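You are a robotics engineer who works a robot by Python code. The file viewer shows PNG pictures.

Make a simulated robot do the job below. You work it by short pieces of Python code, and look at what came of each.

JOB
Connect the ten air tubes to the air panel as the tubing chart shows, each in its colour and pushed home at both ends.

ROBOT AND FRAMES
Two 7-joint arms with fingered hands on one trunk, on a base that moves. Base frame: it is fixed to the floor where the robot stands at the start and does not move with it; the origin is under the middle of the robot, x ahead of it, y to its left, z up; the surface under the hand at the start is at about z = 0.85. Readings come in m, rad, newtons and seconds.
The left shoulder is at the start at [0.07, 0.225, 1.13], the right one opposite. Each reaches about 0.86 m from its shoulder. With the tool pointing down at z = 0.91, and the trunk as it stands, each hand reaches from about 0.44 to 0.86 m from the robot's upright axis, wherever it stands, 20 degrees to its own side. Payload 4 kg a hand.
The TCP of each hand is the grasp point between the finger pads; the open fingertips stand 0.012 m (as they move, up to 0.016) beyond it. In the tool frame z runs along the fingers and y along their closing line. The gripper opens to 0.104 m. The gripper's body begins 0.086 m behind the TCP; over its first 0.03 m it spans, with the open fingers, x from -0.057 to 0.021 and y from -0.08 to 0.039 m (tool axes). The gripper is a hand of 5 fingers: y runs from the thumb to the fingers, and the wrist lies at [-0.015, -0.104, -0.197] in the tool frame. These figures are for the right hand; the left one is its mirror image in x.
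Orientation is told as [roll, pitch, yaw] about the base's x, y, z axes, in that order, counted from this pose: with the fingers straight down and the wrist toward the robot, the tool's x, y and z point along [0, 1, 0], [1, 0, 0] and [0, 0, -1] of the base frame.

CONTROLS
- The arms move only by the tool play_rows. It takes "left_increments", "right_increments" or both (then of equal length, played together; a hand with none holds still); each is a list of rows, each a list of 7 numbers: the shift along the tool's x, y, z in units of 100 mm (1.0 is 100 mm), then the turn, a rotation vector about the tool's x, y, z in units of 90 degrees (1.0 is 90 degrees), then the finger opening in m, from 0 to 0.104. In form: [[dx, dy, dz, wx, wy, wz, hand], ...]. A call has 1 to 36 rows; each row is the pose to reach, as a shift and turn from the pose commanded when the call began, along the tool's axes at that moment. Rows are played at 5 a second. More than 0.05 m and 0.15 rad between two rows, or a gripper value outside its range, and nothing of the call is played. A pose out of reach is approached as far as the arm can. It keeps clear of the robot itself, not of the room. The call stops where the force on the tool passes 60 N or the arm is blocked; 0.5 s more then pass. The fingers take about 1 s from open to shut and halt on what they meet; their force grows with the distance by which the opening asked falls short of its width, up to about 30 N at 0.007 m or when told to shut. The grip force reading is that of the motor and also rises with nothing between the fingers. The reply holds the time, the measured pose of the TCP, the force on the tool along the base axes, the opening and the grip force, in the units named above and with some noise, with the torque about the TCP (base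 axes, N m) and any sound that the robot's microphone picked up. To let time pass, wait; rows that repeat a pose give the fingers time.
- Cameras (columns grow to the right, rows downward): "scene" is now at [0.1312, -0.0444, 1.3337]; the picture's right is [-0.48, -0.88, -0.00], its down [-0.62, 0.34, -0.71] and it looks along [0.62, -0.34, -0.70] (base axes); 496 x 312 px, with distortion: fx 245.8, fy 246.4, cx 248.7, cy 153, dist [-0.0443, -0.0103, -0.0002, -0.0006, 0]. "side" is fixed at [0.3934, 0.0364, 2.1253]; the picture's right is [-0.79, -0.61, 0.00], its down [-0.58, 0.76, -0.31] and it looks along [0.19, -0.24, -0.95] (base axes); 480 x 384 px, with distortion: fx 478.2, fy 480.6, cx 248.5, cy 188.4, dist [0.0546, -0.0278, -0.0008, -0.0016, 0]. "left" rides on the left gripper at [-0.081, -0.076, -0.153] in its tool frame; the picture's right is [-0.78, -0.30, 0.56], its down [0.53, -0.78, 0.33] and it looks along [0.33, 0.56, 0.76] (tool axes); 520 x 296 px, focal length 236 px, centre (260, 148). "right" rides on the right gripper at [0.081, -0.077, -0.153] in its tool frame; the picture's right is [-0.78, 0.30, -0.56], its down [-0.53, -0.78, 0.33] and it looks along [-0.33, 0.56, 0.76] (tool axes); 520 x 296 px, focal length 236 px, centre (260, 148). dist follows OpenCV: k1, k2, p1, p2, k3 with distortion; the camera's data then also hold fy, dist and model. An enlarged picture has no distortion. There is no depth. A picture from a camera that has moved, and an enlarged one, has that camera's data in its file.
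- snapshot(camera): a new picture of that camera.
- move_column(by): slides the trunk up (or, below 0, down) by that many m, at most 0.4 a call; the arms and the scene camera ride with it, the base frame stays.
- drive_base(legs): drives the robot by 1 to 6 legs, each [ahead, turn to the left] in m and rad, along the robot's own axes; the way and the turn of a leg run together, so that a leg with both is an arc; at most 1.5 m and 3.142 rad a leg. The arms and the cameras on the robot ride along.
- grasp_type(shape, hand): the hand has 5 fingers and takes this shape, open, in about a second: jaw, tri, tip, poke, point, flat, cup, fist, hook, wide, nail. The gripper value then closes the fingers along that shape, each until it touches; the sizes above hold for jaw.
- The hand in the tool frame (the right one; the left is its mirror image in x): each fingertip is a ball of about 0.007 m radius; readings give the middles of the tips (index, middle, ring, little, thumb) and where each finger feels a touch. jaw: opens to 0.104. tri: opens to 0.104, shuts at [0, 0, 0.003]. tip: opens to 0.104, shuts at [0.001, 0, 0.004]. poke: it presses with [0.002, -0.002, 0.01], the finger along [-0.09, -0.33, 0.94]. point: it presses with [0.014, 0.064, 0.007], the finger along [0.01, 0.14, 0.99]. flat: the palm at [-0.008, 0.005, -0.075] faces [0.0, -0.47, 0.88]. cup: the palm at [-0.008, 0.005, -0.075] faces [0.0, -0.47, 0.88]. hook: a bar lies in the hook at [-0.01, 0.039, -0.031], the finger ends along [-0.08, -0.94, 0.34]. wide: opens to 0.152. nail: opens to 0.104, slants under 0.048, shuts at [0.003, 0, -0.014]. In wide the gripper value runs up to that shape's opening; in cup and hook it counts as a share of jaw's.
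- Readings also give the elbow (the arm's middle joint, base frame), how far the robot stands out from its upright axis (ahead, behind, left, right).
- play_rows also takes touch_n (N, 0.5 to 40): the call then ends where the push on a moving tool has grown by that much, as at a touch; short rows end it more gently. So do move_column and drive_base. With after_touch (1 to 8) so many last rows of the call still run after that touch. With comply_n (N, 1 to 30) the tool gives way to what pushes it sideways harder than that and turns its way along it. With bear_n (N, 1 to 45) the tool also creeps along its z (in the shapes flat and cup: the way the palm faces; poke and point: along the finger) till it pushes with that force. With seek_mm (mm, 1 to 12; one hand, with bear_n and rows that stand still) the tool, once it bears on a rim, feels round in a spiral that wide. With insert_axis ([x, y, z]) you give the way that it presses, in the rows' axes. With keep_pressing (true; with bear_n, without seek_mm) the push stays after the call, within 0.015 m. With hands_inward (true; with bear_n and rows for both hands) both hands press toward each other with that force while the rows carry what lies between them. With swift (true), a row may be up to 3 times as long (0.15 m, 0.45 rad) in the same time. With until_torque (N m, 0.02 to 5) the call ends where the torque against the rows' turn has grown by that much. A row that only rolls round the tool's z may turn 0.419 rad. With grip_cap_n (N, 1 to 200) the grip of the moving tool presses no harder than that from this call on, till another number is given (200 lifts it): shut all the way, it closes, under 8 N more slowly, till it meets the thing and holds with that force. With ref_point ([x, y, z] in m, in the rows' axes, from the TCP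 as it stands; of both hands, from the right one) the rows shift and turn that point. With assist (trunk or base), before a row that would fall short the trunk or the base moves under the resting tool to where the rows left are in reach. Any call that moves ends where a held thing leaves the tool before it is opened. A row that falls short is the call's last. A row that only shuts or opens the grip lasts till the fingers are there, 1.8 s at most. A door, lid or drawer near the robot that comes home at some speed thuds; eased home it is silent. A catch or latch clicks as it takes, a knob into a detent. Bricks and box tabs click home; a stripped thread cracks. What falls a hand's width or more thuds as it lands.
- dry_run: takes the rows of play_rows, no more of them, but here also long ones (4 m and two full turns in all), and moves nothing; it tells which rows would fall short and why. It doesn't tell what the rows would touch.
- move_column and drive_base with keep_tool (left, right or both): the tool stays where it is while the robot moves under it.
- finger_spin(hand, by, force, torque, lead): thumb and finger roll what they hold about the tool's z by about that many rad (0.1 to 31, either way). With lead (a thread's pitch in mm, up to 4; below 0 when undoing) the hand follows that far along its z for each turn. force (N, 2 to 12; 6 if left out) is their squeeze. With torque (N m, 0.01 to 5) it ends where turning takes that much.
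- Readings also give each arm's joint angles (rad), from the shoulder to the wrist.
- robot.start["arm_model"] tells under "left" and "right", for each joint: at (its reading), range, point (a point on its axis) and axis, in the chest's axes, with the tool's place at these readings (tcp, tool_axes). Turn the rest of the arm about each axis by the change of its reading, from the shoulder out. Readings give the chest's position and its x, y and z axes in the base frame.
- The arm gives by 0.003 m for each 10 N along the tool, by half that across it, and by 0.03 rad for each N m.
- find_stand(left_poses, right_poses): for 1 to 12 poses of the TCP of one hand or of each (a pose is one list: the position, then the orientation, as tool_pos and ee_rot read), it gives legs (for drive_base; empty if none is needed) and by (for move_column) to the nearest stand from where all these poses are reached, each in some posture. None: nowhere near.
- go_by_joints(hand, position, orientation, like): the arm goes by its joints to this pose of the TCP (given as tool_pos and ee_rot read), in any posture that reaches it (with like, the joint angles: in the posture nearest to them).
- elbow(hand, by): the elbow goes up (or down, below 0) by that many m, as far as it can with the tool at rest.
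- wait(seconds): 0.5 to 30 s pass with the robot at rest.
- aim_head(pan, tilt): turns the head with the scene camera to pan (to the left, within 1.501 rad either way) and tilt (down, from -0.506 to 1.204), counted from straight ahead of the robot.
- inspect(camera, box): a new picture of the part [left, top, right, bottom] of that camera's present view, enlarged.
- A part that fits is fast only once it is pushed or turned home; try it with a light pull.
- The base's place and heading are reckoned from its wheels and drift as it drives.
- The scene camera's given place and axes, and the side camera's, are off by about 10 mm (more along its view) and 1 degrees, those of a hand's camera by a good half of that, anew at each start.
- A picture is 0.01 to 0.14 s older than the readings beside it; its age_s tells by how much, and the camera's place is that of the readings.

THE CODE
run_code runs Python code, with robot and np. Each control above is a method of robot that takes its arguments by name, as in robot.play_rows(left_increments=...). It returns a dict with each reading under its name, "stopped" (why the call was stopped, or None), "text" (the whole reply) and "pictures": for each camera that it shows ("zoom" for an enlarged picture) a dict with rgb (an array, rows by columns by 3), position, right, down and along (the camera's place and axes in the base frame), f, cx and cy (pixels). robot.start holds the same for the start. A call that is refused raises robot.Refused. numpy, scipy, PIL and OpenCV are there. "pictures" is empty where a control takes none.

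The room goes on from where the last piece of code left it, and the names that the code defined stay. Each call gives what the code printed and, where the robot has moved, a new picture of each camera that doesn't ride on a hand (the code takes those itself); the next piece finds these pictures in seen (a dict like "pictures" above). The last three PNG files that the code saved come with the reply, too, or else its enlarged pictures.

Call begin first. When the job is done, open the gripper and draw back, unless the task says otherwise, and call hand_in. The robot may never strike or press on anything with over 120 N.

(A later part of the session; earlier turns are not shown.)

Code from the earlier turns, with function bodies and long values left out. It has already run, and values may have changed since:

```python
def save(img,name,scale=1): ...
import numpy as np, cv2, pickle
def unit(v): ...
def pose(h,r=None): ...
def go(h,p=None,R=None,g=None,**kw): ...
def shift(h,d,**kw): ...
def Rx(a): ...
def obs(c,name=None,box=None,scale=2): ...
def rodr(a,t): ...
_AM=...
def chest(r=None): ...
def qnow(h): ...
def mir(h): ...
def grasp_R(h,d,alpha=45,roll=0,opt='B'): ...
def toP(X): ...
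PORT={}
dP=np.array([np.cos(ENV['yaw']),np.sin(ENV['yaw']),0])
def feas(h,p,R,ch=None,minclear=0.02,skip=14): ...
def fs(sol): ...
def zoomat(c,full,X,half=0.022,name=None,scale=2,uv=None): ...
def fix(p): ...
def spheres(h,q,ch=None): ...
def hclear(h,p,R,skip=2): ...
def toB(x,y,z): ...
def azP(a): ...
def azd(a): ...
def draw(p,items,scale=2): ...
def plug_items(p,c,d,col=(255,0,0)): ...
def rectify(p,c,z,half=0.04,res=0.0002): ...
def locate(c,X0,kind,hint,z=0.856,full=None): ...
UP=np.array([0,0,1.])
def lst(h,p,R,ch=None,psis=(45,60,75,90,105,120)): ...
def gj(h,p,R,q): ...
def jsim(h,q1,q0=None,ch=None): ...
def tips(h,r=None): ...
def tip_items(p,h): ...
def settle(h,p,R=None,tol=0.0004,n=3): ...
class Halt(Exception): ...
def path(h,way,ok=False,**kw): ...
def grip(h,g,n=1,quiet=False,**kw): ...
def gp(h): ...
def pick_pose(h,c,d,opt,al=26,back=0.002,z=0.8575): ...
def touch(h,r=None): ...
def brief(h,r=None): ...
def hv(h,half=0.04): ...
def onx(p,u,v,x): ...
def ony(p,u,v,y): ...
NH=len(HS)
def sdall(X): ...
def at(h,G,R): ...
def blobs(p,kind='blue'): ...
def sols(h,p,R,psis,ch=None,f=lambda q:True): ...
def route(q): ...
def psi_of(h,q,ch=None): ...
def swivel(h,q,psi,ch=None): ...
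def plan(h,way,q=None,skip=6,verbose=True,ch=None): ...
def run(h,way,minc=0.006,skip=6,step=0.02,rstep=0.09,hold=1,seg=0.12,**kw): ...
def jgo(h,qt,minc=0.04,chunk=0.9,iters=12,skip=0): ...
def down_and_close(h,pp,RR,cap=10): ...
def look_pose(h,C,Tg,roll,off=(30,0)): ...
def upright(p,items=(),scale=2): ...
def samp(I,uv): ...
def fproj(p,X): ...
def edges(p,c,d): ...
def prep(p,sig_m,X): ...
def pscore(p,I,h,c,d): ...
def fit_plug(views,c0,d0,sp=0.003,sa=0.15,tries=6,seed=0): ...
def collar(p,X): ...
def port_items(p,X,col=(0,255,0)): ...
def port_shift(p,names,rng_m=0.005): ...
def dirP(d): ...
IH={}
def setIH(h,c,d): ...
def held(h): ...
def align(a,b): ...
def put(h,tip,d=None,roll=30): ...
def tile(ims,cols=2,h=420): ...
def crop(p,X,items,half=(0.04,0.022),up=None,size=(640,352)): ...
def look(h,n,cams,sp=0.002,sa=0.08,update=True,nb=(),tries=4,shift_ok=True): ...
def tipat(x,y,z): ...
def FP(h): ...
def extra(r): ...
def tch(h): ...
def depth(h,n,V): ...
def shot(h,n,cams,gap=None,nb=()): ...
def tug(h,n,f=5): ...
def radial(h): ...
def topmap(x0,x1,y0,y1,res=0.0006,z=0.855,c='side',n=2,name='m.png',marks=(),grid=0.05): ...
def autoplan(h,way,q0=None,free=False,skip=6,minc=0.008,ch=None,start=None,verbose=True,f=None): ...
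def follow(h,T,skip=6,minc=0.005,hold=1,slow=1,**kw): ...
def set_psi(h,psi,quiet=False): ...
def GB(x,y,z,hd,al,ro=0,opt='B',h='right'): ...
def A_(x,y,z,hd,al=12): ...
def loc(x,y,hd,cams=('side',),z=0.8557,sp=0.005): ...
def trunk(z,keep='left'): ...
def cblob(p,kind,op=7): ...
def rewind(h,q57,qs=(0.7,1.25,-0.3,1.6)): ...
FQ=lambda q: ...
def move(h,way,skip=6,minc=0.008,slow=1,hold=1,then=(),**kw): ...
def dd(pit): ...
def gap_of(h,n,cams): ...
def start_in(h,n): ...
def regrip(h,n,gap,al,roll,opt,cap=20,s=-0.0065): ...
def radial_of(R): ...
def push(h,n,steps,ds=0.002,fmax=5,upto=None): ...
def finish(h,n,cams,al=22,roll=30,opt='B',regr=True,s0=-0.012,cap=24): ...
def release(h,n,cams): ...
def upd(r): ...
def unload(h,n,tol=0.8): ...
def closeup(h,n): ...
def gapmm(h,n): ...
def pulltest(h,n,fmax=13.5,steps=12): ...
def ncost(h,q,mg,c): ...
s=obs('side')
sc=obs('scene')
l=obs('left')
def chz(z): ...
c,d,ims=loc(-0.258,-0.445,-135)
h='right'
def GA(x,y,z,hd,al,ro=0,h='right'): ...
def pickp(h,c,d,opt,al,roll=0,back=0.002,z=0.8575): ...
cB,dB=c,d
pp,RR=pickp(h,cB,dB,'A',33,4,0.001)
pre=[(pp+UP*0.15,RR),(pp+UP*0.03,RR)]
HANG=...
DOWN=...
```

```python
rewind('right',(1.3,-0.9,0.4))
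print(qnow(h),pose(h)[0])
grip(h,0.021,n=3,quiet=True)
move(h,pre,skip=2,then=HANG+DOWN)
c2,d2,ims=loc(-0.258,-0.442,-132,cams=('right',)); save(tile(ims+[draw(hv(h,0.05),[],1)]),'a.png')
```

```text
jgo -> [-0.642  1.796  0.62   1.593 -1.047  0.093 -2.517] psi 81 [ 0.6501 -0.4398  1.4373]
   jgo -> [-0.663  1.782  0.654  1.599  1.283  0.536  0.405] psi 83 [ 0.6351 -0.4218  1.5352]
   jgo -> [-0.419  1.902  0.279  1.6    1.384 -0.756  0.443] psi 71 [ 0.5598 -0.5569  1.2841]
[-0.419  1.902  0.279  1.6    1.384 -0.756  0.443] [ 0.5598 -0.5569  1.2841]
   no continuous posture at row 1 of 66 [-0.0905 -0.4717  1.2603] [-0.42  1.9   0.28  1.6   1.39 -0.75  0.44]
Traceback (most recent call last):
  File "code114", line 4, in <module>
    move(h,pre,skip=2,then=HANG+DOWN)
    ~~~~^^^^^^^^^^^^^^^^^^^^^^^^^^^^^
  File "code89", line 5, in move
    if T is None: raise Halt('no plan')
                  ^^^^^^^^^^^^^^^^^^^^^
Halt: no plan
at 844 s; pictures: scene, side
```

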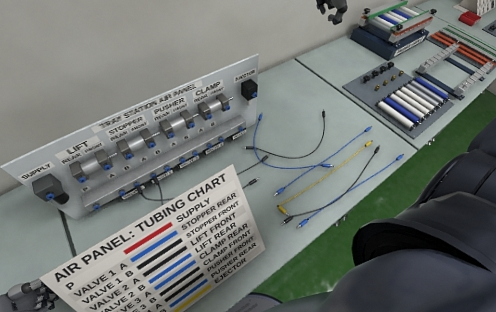

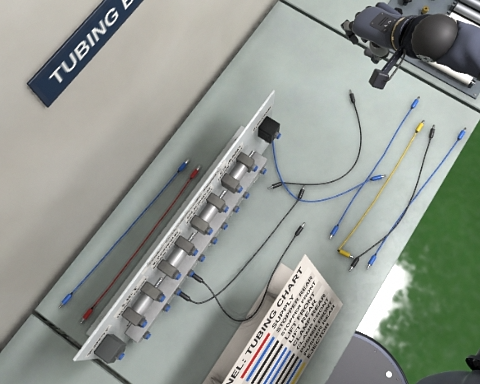

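```python
T=autoplan(h,[(pp+UP*0.3,RR)]+pre+HANG+DOWN,skip=2,f=FQ,free=True)
jgo(h,T[0][3])
print(FQ(qnow(h)))
T=autoplan(h,pre+HANG+DOWN,skip=2,f=FQ)
```

```text
plan 59 rows cost 8.0 min margin 0.32 min arm clear 0.045 psi [90, 90, 90, 90, 90, 105, 112, 112, 97, 97, 97, 97] 
     q0 [-0.36  1.4   0.09  2.16  0.42 -1.68  1.06] q1 [ 0.82  0.51 -1.44  1.1   2.49 -0.51 -2.16]
   jgo -> [-0.394  1.761 -0.093  2.162  0.609 -1.491  1.388] psi 66 [ 0.3705 -0.546   1.1465]
False
   no continuous posture at row 1 of 59 [-0.2633 -0.4503  1.1168] [-0.39  1.76 -0.09  2.16  0.61 -1.49  1.39]
at 856 s; pictures: scene, side
```

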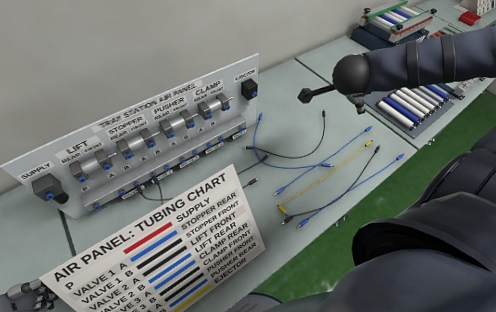

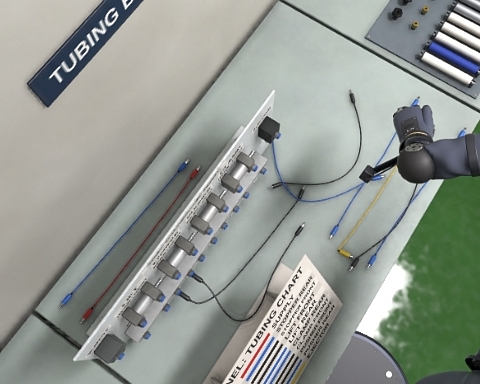

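```python
set_psi(h,92)
move(h,pre,skip=2,then=HANG+DOWN)
c2,d2,ims=loc(-0.258,-0.442,-132,cams=('right',)); save(tile(ims+[draw(hv(h,0.05),[],1)]),'a.png')
```

```text
psi 91 [-0.333  1.384  0.063  2.159  0.407 -1.686  1.056]
   plan 59 rows cost 8.0 min margin 0.30 min arm clear 0.045 psi [90, 90, 90, 90, 90, 105, 112, 105, 97, 97, 97, 97] 
     q0 [-0.33  1.38  0.06  2.16  0.41 -1.69  1.06] q1 [ 0.82  0.51 -1.44  1.09  2.5  -0.52 -2.17]
t=861.1 right p=[ 0.3724 -0.5455  0.8768] e=[-0.579 -0.069 -0.66 ] F=[ 0.2 -0.4 -0.2] gap=0.0198 gf=0.2
   q [-0.06  0.83 -0.48  1.49 -0.18 -1.26  1.15] psi 103 (0.03, 'table', 3)
   plug at [-0.2551 -0.4405  0.8557] heading -134.6 score 0.56
at 861 s; pictures: scene, side, a.png
```

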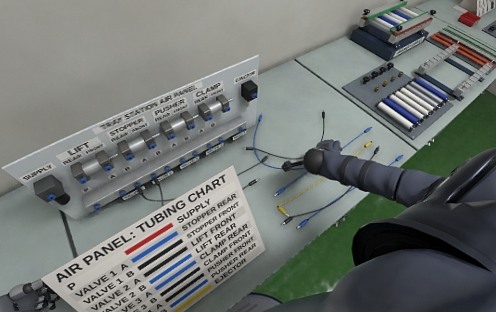

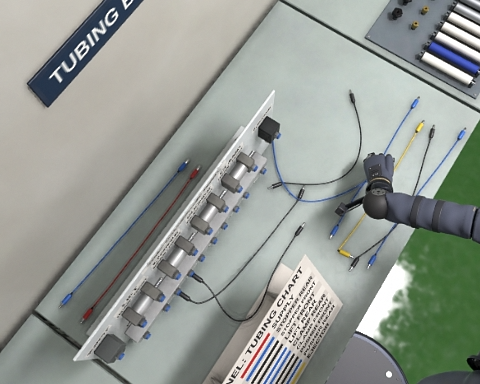

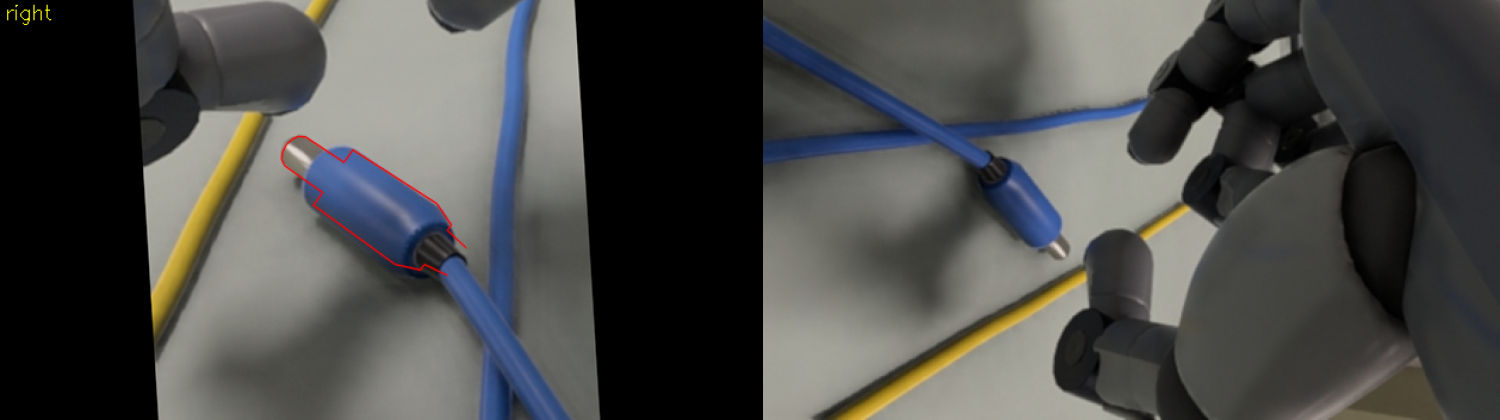

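```python
ims=down_and_close(h,pp,RR,cap=8)
save(tile(ims,cols=2),'a.png')
```

```text
t=861.8 right p=[ 0.3701 -0.5475  0.868 ] e=[-0.578 -0.069 -0.661] F=[ 0.6 -0.3 -1.3] gap=0.0198 gf=0.0
   q [-0.052  0.819 -0.492  1.457 -0.194 -1.243  1.162] psi 103 (0.08, 'table', 22)
t=864.7 right p=[ 0.372  -0.5462  0.8493] e=[-0.578 -0.068 -0.662] F=[0.3 0.5 0.3] gap=0.0213 gf=0.1
   stopped in row 8 (right hand): the force on the tool changed by as much as was asked; the commanded pose now lies on the row's line, as far along as the tool got
   grip point [ 0.3768 -0.5365  0.859 ] wanted [ 0.3762 -0.5366  0.8575]
t=868.3 right p=[ 0.3725 -0.5461  0.8489] e=[-0.577 -0.07  -0.661] F=[ 0.8 -1.3  3.2] gap=0.0054 gf=6.2
   right_touch: [[0.0017, 0.0038, -0.0091], -, -, -, [0.0036, -0.007, -0.0128]]
t=870.9 right p=[ 0.3708 -0.5457  0.8624] e=[-0.58  -0.069 -0.661] F=[-0.3  0.2 -0.5] gap=0.0054 gf=7.6
   right_touch: [[0.0017, 0.004, -0.0092], -, -, -, [0.0014, -0.0072, -0.0099]]
at 871 s; pictures: scene, side, a.png
```

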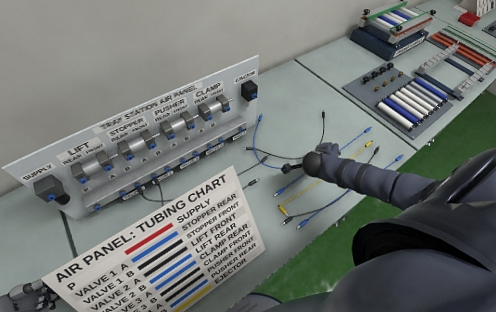

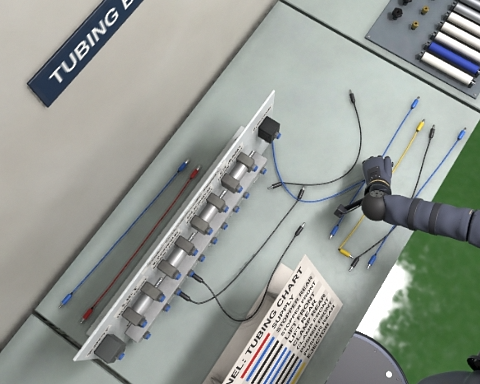

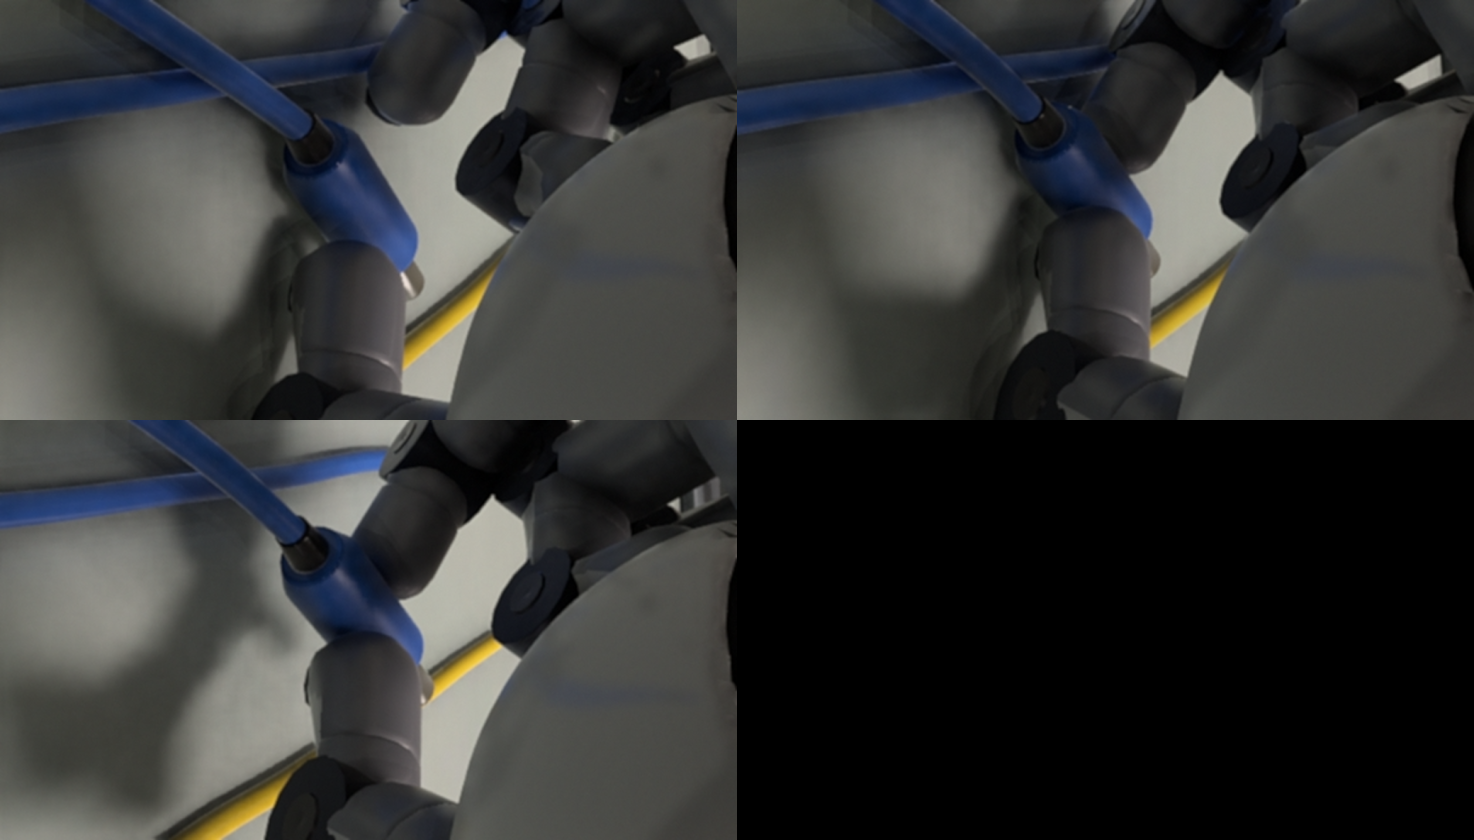

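```python
move(h,HANG,skip=2,then=DOWN)
s=obs('scene'); save(tile([draw(hv(h,0.04),[],1),fix(obs('right'))['rgb'],obs('left')['rgb'],obs('scene',None,[180,0,460,260])['rgb']],cols=2,h=500),'a.png')
```

```text
plan 50 rows cost 7.6 min margin 0.30 min arm clear 0.045 psi [104, 90, 90, 97, 112, 112, 97, 97, 97, 97] 
     q0 [-0.05  0.8  -0.49  1.44 -0.21 -1.24  1.16] q1 [ 0.81  0.5  -1.44  1.08  2.51 -0.52 -2.18]
t=883.1 right p=[ 0.6137 -0.5337  1.3841] e=[-0.87  -0.271  1.117] F=[-0.6 -0.1 -0.2] gap=0.0047 gf=8.0
   right_touch: [[-0.0014, 0.003, -0.0066], -, -, -, [-0.0015, -0.0076, -0.008]]
   q [ 0.69  1.23 -0.13  1.38  1.8  -1.   -1.49] psi 126 (0.249, 'plate', 2)
at 883 s; pictures: scene, side, a.png
```

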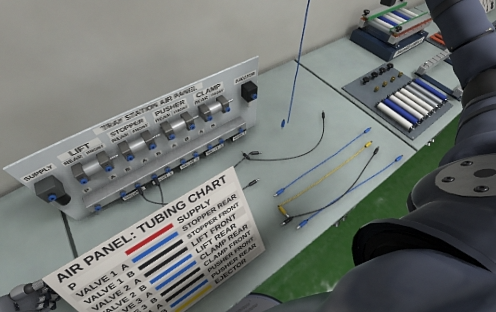

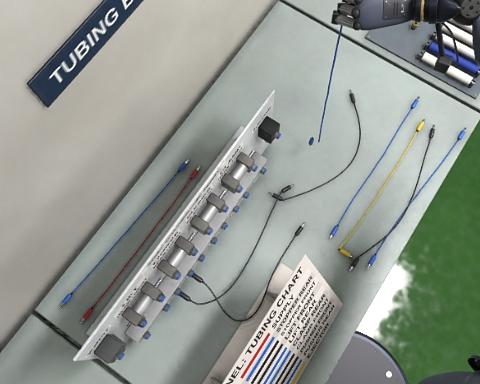

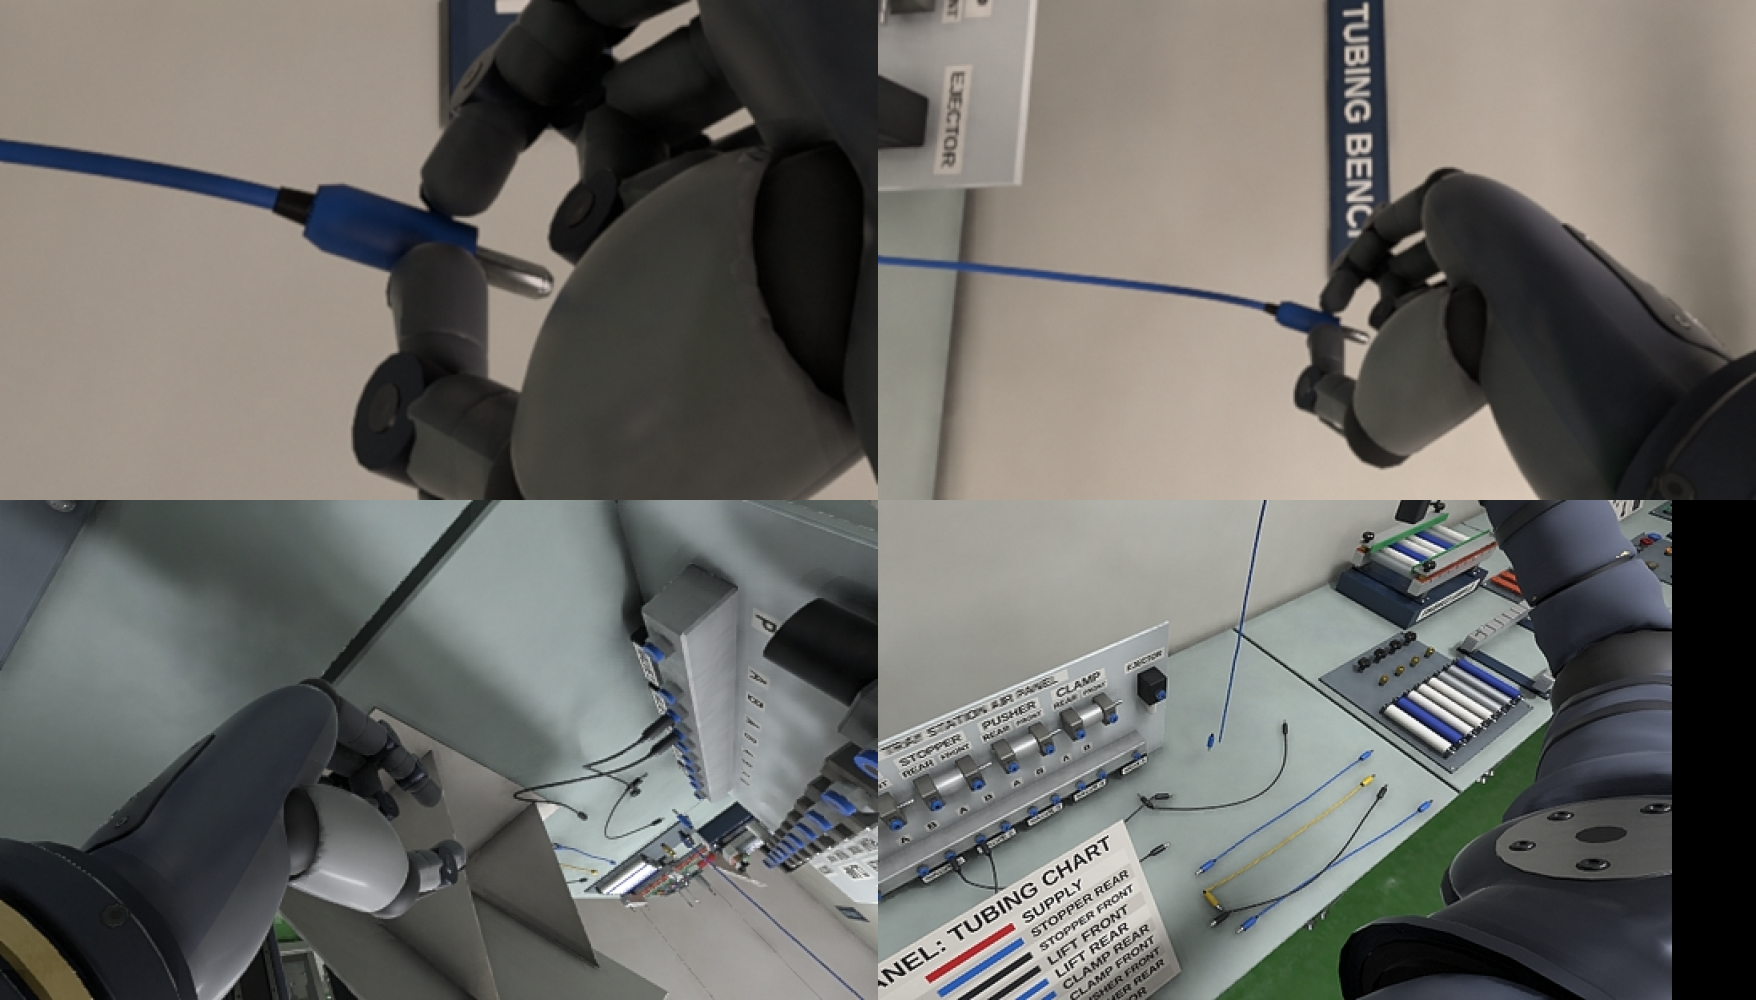

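```python
upd(robot.wait(seconds=2))
def inhand(h,lean0,opt,c0=None,cams=None,sp=0.003,sa=0.2):
    p,R=pose(h); s=mir(h)*(1 if opt=='B' else -1)
    dt=np.array([s*np.cos(np.radians(lean0)),0,np.sin(np.radians(lean0))]); ct=np.array([0.004*mir(h),-0.001,-0.008]) if c0 is None else np.array(c0)
    V=[fix(zoomat(k,fix(obs(k)),p+R@ct,0.03)) for k in (cams or [h])]
    c,d,sc=fit_plug(V,p+R@ct,R@dt,sp,sa,6); print('   score',sc[:3]); setIH(h,c,d)
    return [draw(v,plug_items(v,c,d),1) for v in V]
ims=inhand(h,8,'A'); save(tile(ims),'a.png')
topmap(-0.3,0.1,-0.7,0.15,res=0.0007,n=2)
```

```text
score [np.float64(0.565), np.float64(0.384), np.float64(0.383)]
   in hand [ 0.0053  0.0002 -0.0074] [-0.9773  0.2066 -0.0475] lean -2.7
at 893 s; pictures: scene, side, a.png, m.png
```

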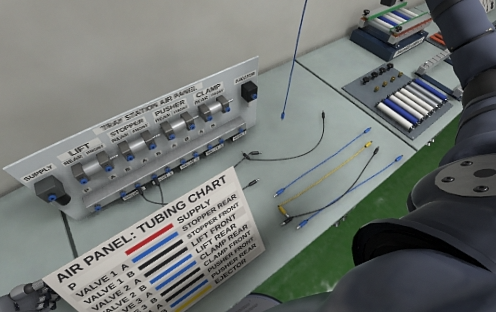

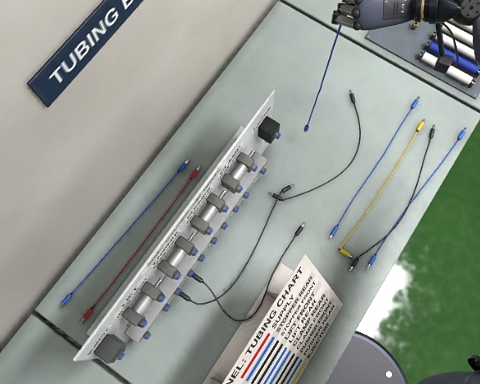

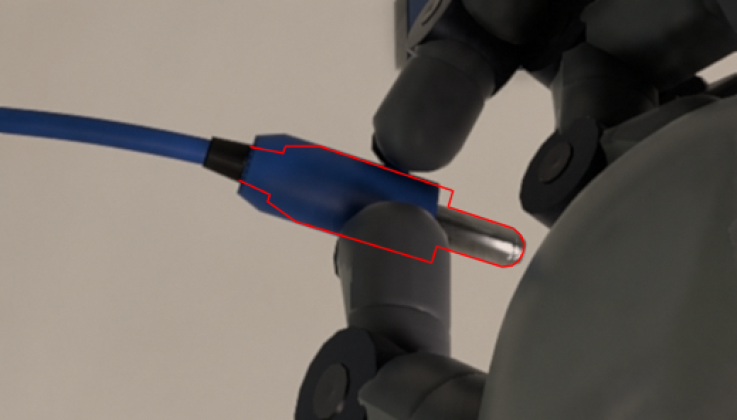

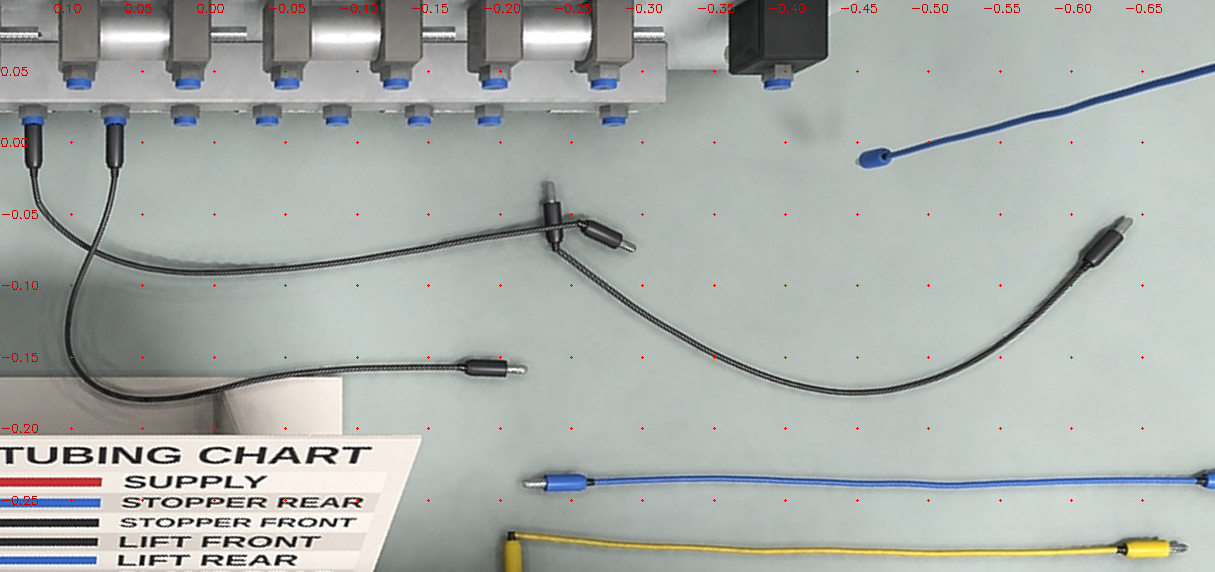

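```python
IH[h]=(np.array([0.0055,0.0,-0.0075]),unit([-0.98,0.18,0.02]))
n='2B'
for pit in (10,15,20):
    for ro in (10,20,30):
        p,R=put(h,PORT[n]+dP*0.004,dd(pit),ro); print(pit,ro,dirP(dd(pit)),hclear(h,p,R,2),fs(feas(h,p,R,None,0.01,NH)))
DOWN=[GA(-0.03,-0.47,1.39,-20,50,15),GA(-0.03,-0.44,1.32,-20,50,15),GA(-0.04,-0.30,1.25,-10,45,20),GA(-0.05,-0.15,1.15,-10,38,20),GA(-0.06,-0.03,1.04,-10,30,20),put(h,PORT[n]-dP*0.025+UP*0.01,dd(18),20),put(h,PORT[n]-dP*0.010,dd(18),20)]
T=autoplan(h,DOWN,skip=2,f=FQ)
```

```text
10 10 [-0. 10.] (0.003, 'uports', 18) N[  45, 135]#6 P[  45, 135]#7 
10 20 [-0. 10.] (0.007, 'uports', 20) N[ -60, 150]#8 P[ -60, 150]#10
10 30 [-0. 10.] (0.008, 'lower', 11) N[ -60, 150]#7 P[ -60, 150]#10
15 10 [ 0. 15.] (0.007, 'plug2A', 2) N[  45, 135]#6 P[  45, 135]#7 
15 20 [ 0. 15.] (0.012, 'lower', 11) N[ -45, 150]#7 P[ -45, 150]#9 
15 30 [ 0. 15.] (0.01, 'lower', 11) N[ -45, 150]#7 P[ -45, 150]#9 
20 10 [ 0. 20.] (0.006, 'plug2A', 2) N[  45, 135]#6 P[  45, 135]#7 
20 20 [ 0. 20.] (0.011, 'plug2A', 2) N[ -45, 150]#8 P[ -45, 150]#9 
20 30 [ 0. 20.] (0.01, 'lports', 11) N[ -45, 150]#7 P[ -45, 150]#9 
   hand too near at row 24 [-0.0493 -0.0269  1.0308] (-0.002, 'chart', 22)
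at 893 s; pictures: none, as the robot has not moved
```

```python
DOWN=[GA(-0.03,-0.47,1.39,-20,50,15),GA(-0.03,-0.44,1.32,-20,45,15),GA(-0.04,-0.30,1.25,-10,35,20),GA(-0.05,-0.17,1.14,-10,22,20),GA(-0.055,-0.06,1.0,-10,18,20),put(h,PORT[n]-dP*0.022+UP*0.004-np.cross(UP,dP)*0.01,dd(14),20),put(h,PORT[n]-dP*0.010,dd(14),20)]
move(h,DOWN[:1],skip=2,then=DOWN[1:]); upd(robot.wait(seconds=3))
move(h,DOWN[1:],skip=2,slow=1.5)
ims,tip,V=look(h,n,['right','left','scene'],sp=0.003,sa=0.12,nb=('3A',))
save(tile(ims),'a.png')
```

```text
plan 29 rows cost 3.9 min margin 0.30 min arm clear 0.052 psi [125, 120, 105, 97, 97, 97, 97, 90, 90, 90, 90, 90, 90, 97, 97] 
     q0 [ 0.68  1.23 -0.13  1.38  1.8  -0.99 -1.49] q1 [ 0.85  0.42 -1.43  0.9   2.5  -0.68 -2.01]
t=896.8 right p=[ 0.6179 -0.5503  1.386 ] e=[-0.881 -0.262  1.296] F=[ 0.2  0.2 -0.3] gap=0.0046 gf=7.5
   right_touch: [[-0.0014, 0.004, -0.0071], -, -, -, [-0.0017, -0.0078, -0.0072]]
   q [ 0.98  1.22 -0.4   1.11  2.04 -1.18 -1.81] psi 125 (0.254, 'plate', 2)
   plan 27 rows cost 3.4 min margin 0.35 min arm clear 0.054 psi [120, 105, 97, 97, 97, 97, 90, 90, 90, 90, 90, 90, 97, 97] 
     q0 [ 1.05  1.27 -0.55  1.11  2.13 -1.13 -1.84] q1 [ 0.85  0.44 -1.43  0.93  2.48 -0.67 -1.99]
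t=910.0 right p=[ 0.5685 -0.0502  0.9177] e=[-0.213 -0.383  1.54 ] F=[-1.3 -0.5 -0.5] gap=0.0044 gf=7.8
   right_touch: [[-0.001, 0.0035, -0.0077], -, -, -, [-0.0017, -0.008, -0.007]]
   q [ 0.82  0.42 -1.38  0.9   2.43 -0.7  -1.99] psi 101 (0.012, 'plug2A', 2)
   right shift mm [ 0.9 -1.9] q 0.10
   left shift mm [-3.  -3.1] q 0.47
   scene shift mm [ 3.2 -4.4] q 0.02
   tip-port mm [-11.4   5.1  -2. ] yaw,pitch [ 4.5 16.8] score [0.362, 0.351, 0.341]
   in hand [ 0.0061 -0.0005 -0.0043] [-0.9642  0.2651 -0.0016] lean -0.1
at 910 s; pictures: scene, side, a.png
```

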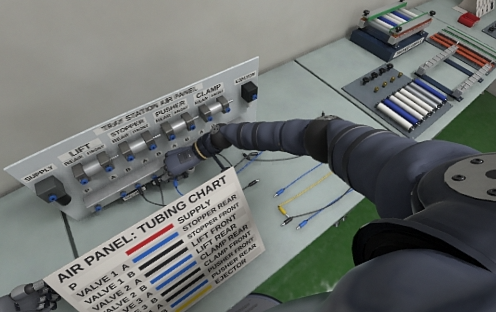

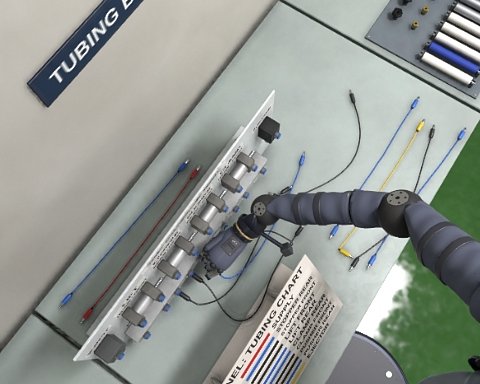

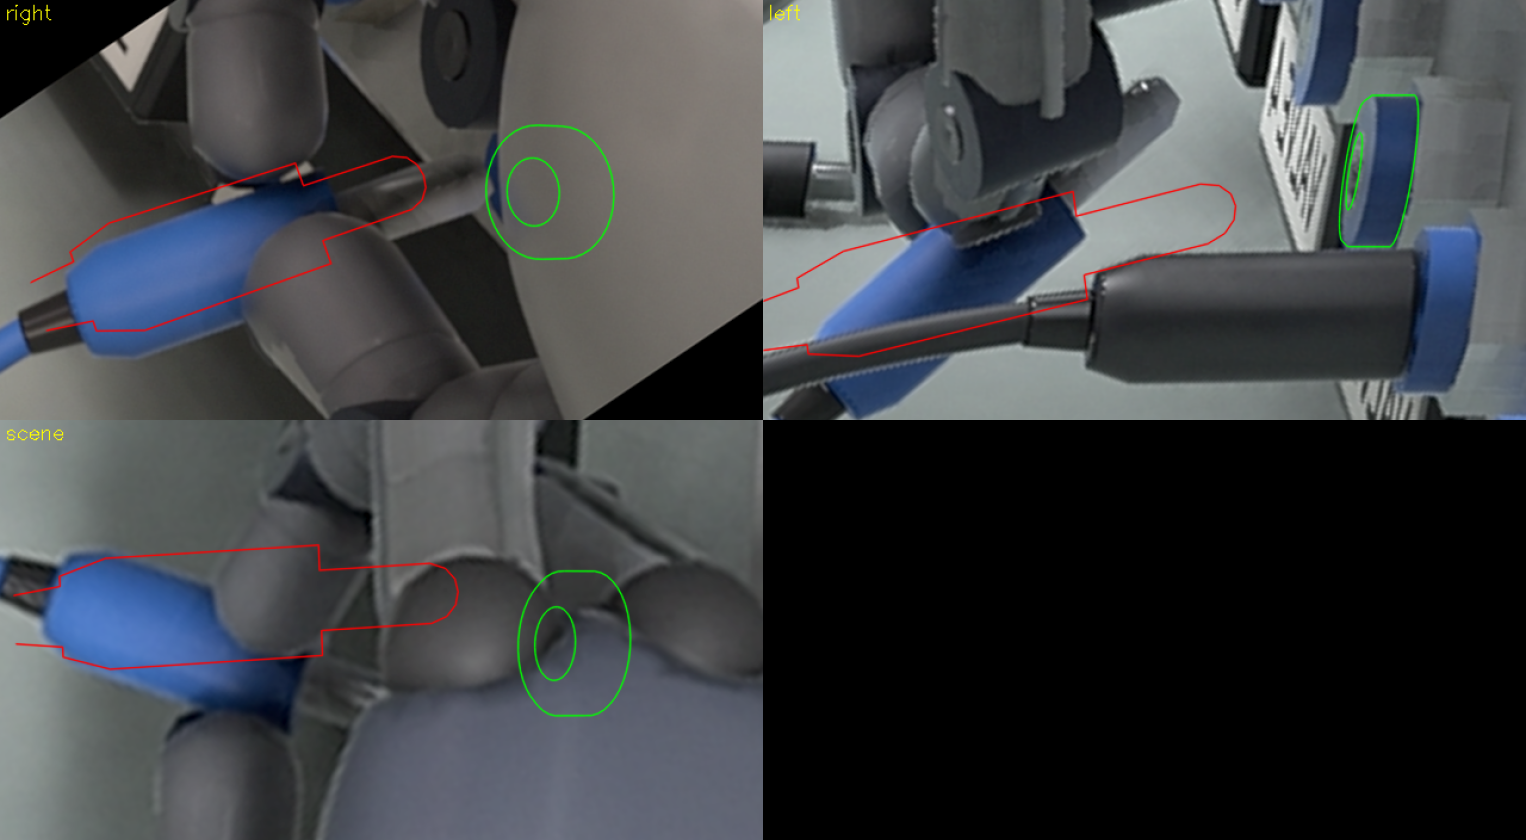

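```python
c0,_=held(h); d0=unit(rodr(UP,np.radians(-12))@dd(38)); c0=c0+UP*0.001-np.cross(UP,dP)*0.002
V[0]=fix(zoomat('right',fix(obs('right')),c0,0.03)); V[2]=fix(zoomat('scene',fix(obs('scene')),c0,0.03))
c,d,sc=fit_plug(V,c0,d0,0.003,0.15,8); print(sc,dirP(d)); setIH(h,c,d)
save(tile([crop(v,c,plug_items(v,c,d)) for v in V]),'a.png')
topmap(-0.3,0.1,-0.7,0.15,res=0.0007,n=2)
```

```text
[np.float64(0.513), np.float64(0.511), np.float64(0.51), np.float64(0.51), np.float64(0.51), np.float64(0.498), np.float64(0.498), np.float64(0.497)] [-20.5  40.1]
   in hand [ 0.0061 -0.0021 -0.0034] [-0.8642  0.0594 -0.4997] lean -30.0
at 911 s; pictures: a.png, m.png
```

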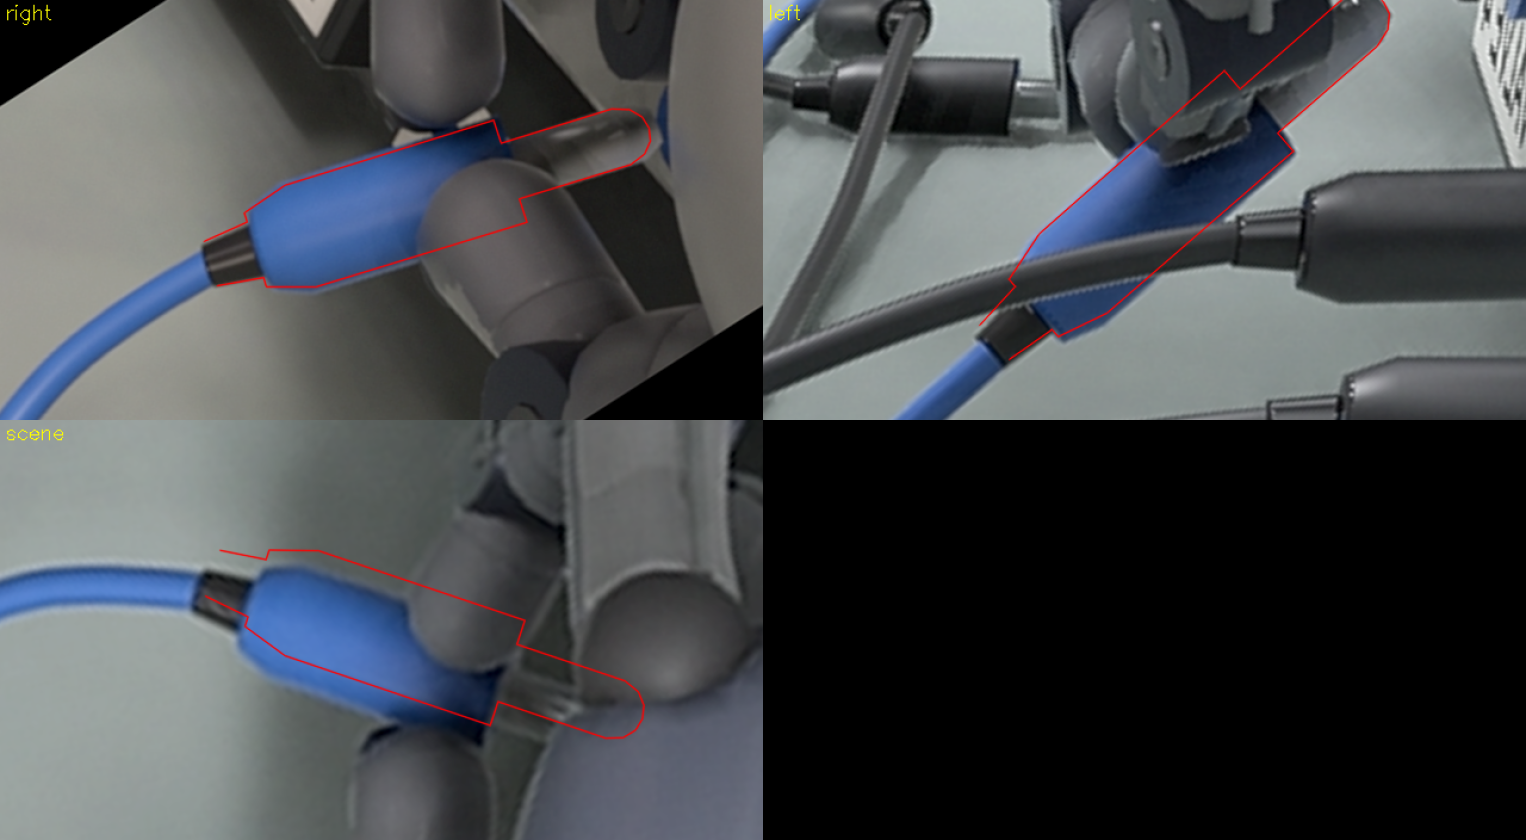

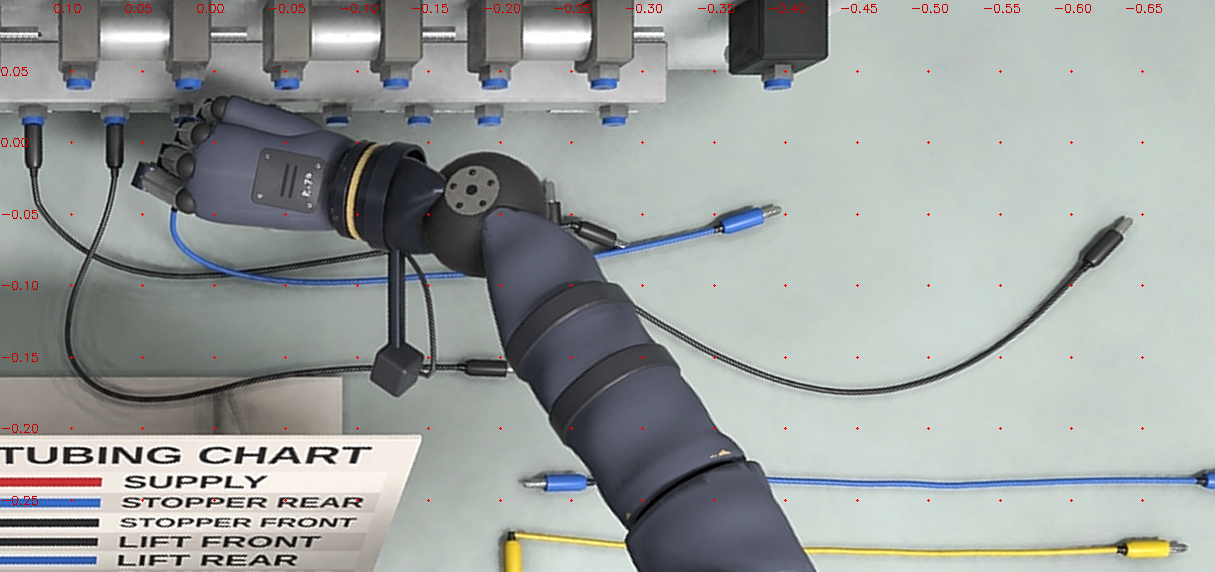

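```python
W=[GA(-0.05,-0.01,0.92,0,15,10),GA(-0.048,-0.03,0.885,0,15,0)]
move(h,W,skip=2,slow=2,then=[GA(-0.048,-0.03,0.86,0,15,0)],minc=0.002)
i0=obs('left',None,[300,100,480,220])['rgb']
r=go(h,*GA(-0.046,-0.03,0.853,0,15,0),step=0.003,touch_n=2.0)
print(toP(pose(h)[0]+pose(h)[1]@gp(h)))
i1=draw(hv(h,0.04),[],1)
grip(h,0.02,n=5)
shift(h,UP*0.004,hold=2,quiet=True)
c,d,ims=loc(-0.05,-0.03,-5,cams=('right',))
save(tile([i0,i1]+ims+[zoomat('left',fix(obs('left')),c,0.03)['rgb']]),'a.png')
```

```text
plan 7 rows cost 0.9 min margin 0.30 min arm clear 0.046 psi [100, 97, 90, 82, 82, 82, 82] 
     q0 [ 0.82  0.42 -1.38  0.9   2.43 -0.7  -1.99] q1 [ 0.93  0.37 -1.72  0.81  2.3  -0.56 -1.91]
t=913.5 right p=[ 0.565  -0.1101  0.8725] e=[-0.261  0.005  1.639] F=[ 0.4  0.1 -0.3] gap=0.0039 gf=8.4
   right_touch: [[-0.0008, 0.0041, -0.0077], -, -, -, [-0.0011, -0.0075, -0.0071]]
   q [ 0.96  0.44 -1.69  0.95  2.15 -0.56 -1.75] psi 84 (0.004, 'lports', 14)
t=916.0 right p=[ 0.5651 -0.1105  0.8494] e=[-0.261  0.003  1.639] F=[-0.3  0.3  1. ] gap=0.0039 gf=8.3
   right_touch: [[0.0016, 0.0042, -0.0079], -, -, -, [0.0, -0.0076, -0.0081]]
   stopped in row 10 (right hand): the force on the tool changed by as much as was asked; the commanded pose now lies on the row's line, as far along as the tool got
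[[-0.0466 -0.0305  0.862 ]]
t=918.0 right p=[ 0.5655 -0.1101  0.8494] e=[-0.268  0.     1.638] F=[ 0.6 -0.7 -0.1] gap=0.0202 gf=0.1
   plug at [-0.0432 -0.02    0.8557] heading -11.1 score 0.51
at 919 s; pictures: scene, side, a.png
```

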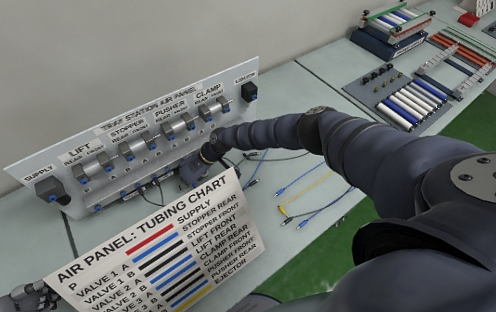

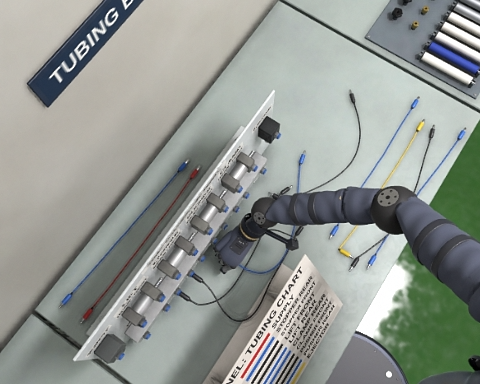

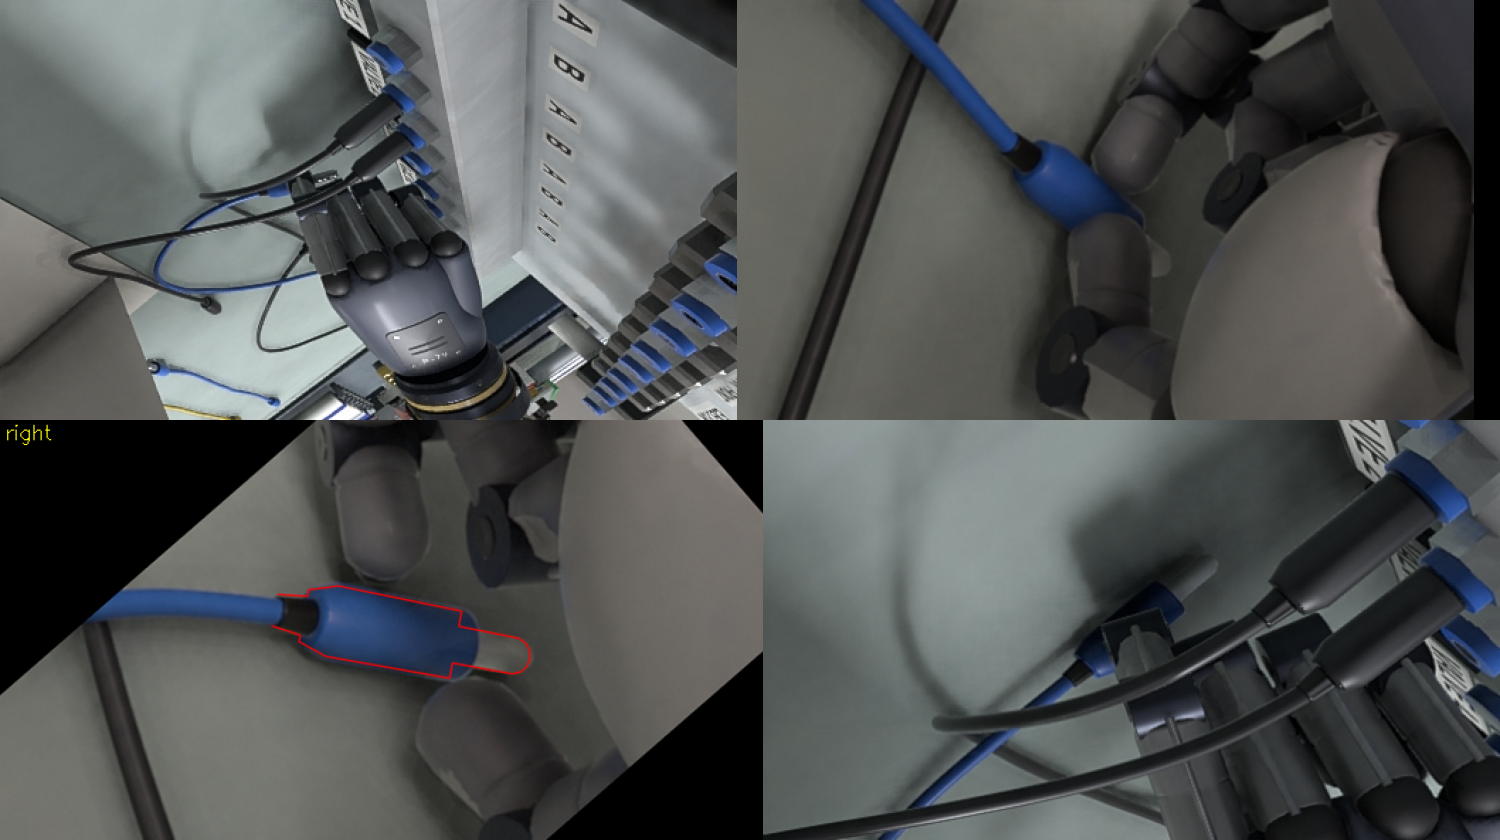

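```python
c,d,ims=loc(-0.0432,-0.021,-11,cams=('right','left'),sp=0.002)
grip(h,0.024,n=2,quiet=True)
pp,RR=pickp(h,c,d,'A',30,0,0.008)
shift(h,UP*0.012,quiet=True)
move(h,[(pp+UP*0.02,RR)],skip=2,slow=2,minc=0.002)
ims=down_and_close(h,pp,RR,cap=10)
IH[h]=(RR.T@(c-pp),RR.T@d); print(IH[h])
i2,tip,V=look(h,n,['right','left'],sp=0.002,sa=0.12,shift_ok=False)
save(tile(ims[1:]+i2,cols=2),'a.png')
```

```text
plug at [-0.0434 -0.0214  0.8557] heading -7.5 score 0.45
   plan 4 rows cost 2.8 min margin 0.30 min arm clear 0.025 psi [86, 90, 90, 90] 
     q0 [ 0.93  0.42 -1.64  0.91  2.14 -0.57 -1.78] q1 [ 0.83  0.52 -1.62  1.18  1.47 -0.18 -1.22]
t=922.5 right p=[ 0.563  -0.1016  0.8683] e=[-0.526  0.001  1.513] F=[-0.3  0.3  0.3] gap=0.0236 gf=0.0
   q [ 0.95  0.51 -1.83  1.18  1.6  -0.07 -1.21] psi 79 (0.018, 'lports', 14)
t=923.2 right p=[ 0.5618 -0.1014  0.8659] e=[-0.523  0.     1.503] F=[ 0.  -0.6  0.5] gap=0.0236 gf=0.1
   q [ 0.934  0.513 -1.81   1.183  1.463 -0.08  -1.079] psi 81 (0.025, 'chart', 26)
t=926.5 right p=[ 0.5623 -0.1003  0.8476] e=[-0.526 -0.001  1.512] F=[-0.3  0.   0.7] gap=0.0236 gf=0.1
   right_touch: [[0.0066, 0.0152, -0.0072], -, -, -, -]
   stopped in row 10 (right hand): the force on the tool changed by as much as was asked; the commanded pose now lies on the row's line, as far along as the tool got
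   grip point [ 0.5522 -0.1012  0.8579] wanted [ 0.5528 -0.1026  0.8575]
t=929.0 right p=[ 0.5621 -0.102   0.8467] e=[-0.526 -0.001  1.512] F=[0.5 0.4 3. ] gap=0.0073 gf=5.6
   right_touch: [[0.0028, 0.0038, -0.0101], -, -, -, [0.0011, -0.0067, -0.0131]]
t=931.6 right p=[ 0.5625 -0.1025  0.8612] e=[-0.525  0.002  1.512] F=[ 0.5 -0.1 -1.2] gap=0.0061 gf=4.4
   right_touch: [[0.003, 0.005, -0.0121], -, -, -, [0.0029, -0.0067, -0.0143]]
(array([-0.0025, -0.0015, -0.0084]), array([-0.866, -0.   ,  0.5  ]))
   tip-port mm [-15.8 -49.9 -63.2] yaw,pitch [-8.2 -2.9] score [0.468, 0.45, 0.428]
   in hand [-0.0012  0.0018 -0.0082] [-0.8385 -0.0166  0.5446] lean 33.0
at 932 s; pictures: scene, side, a.png
```

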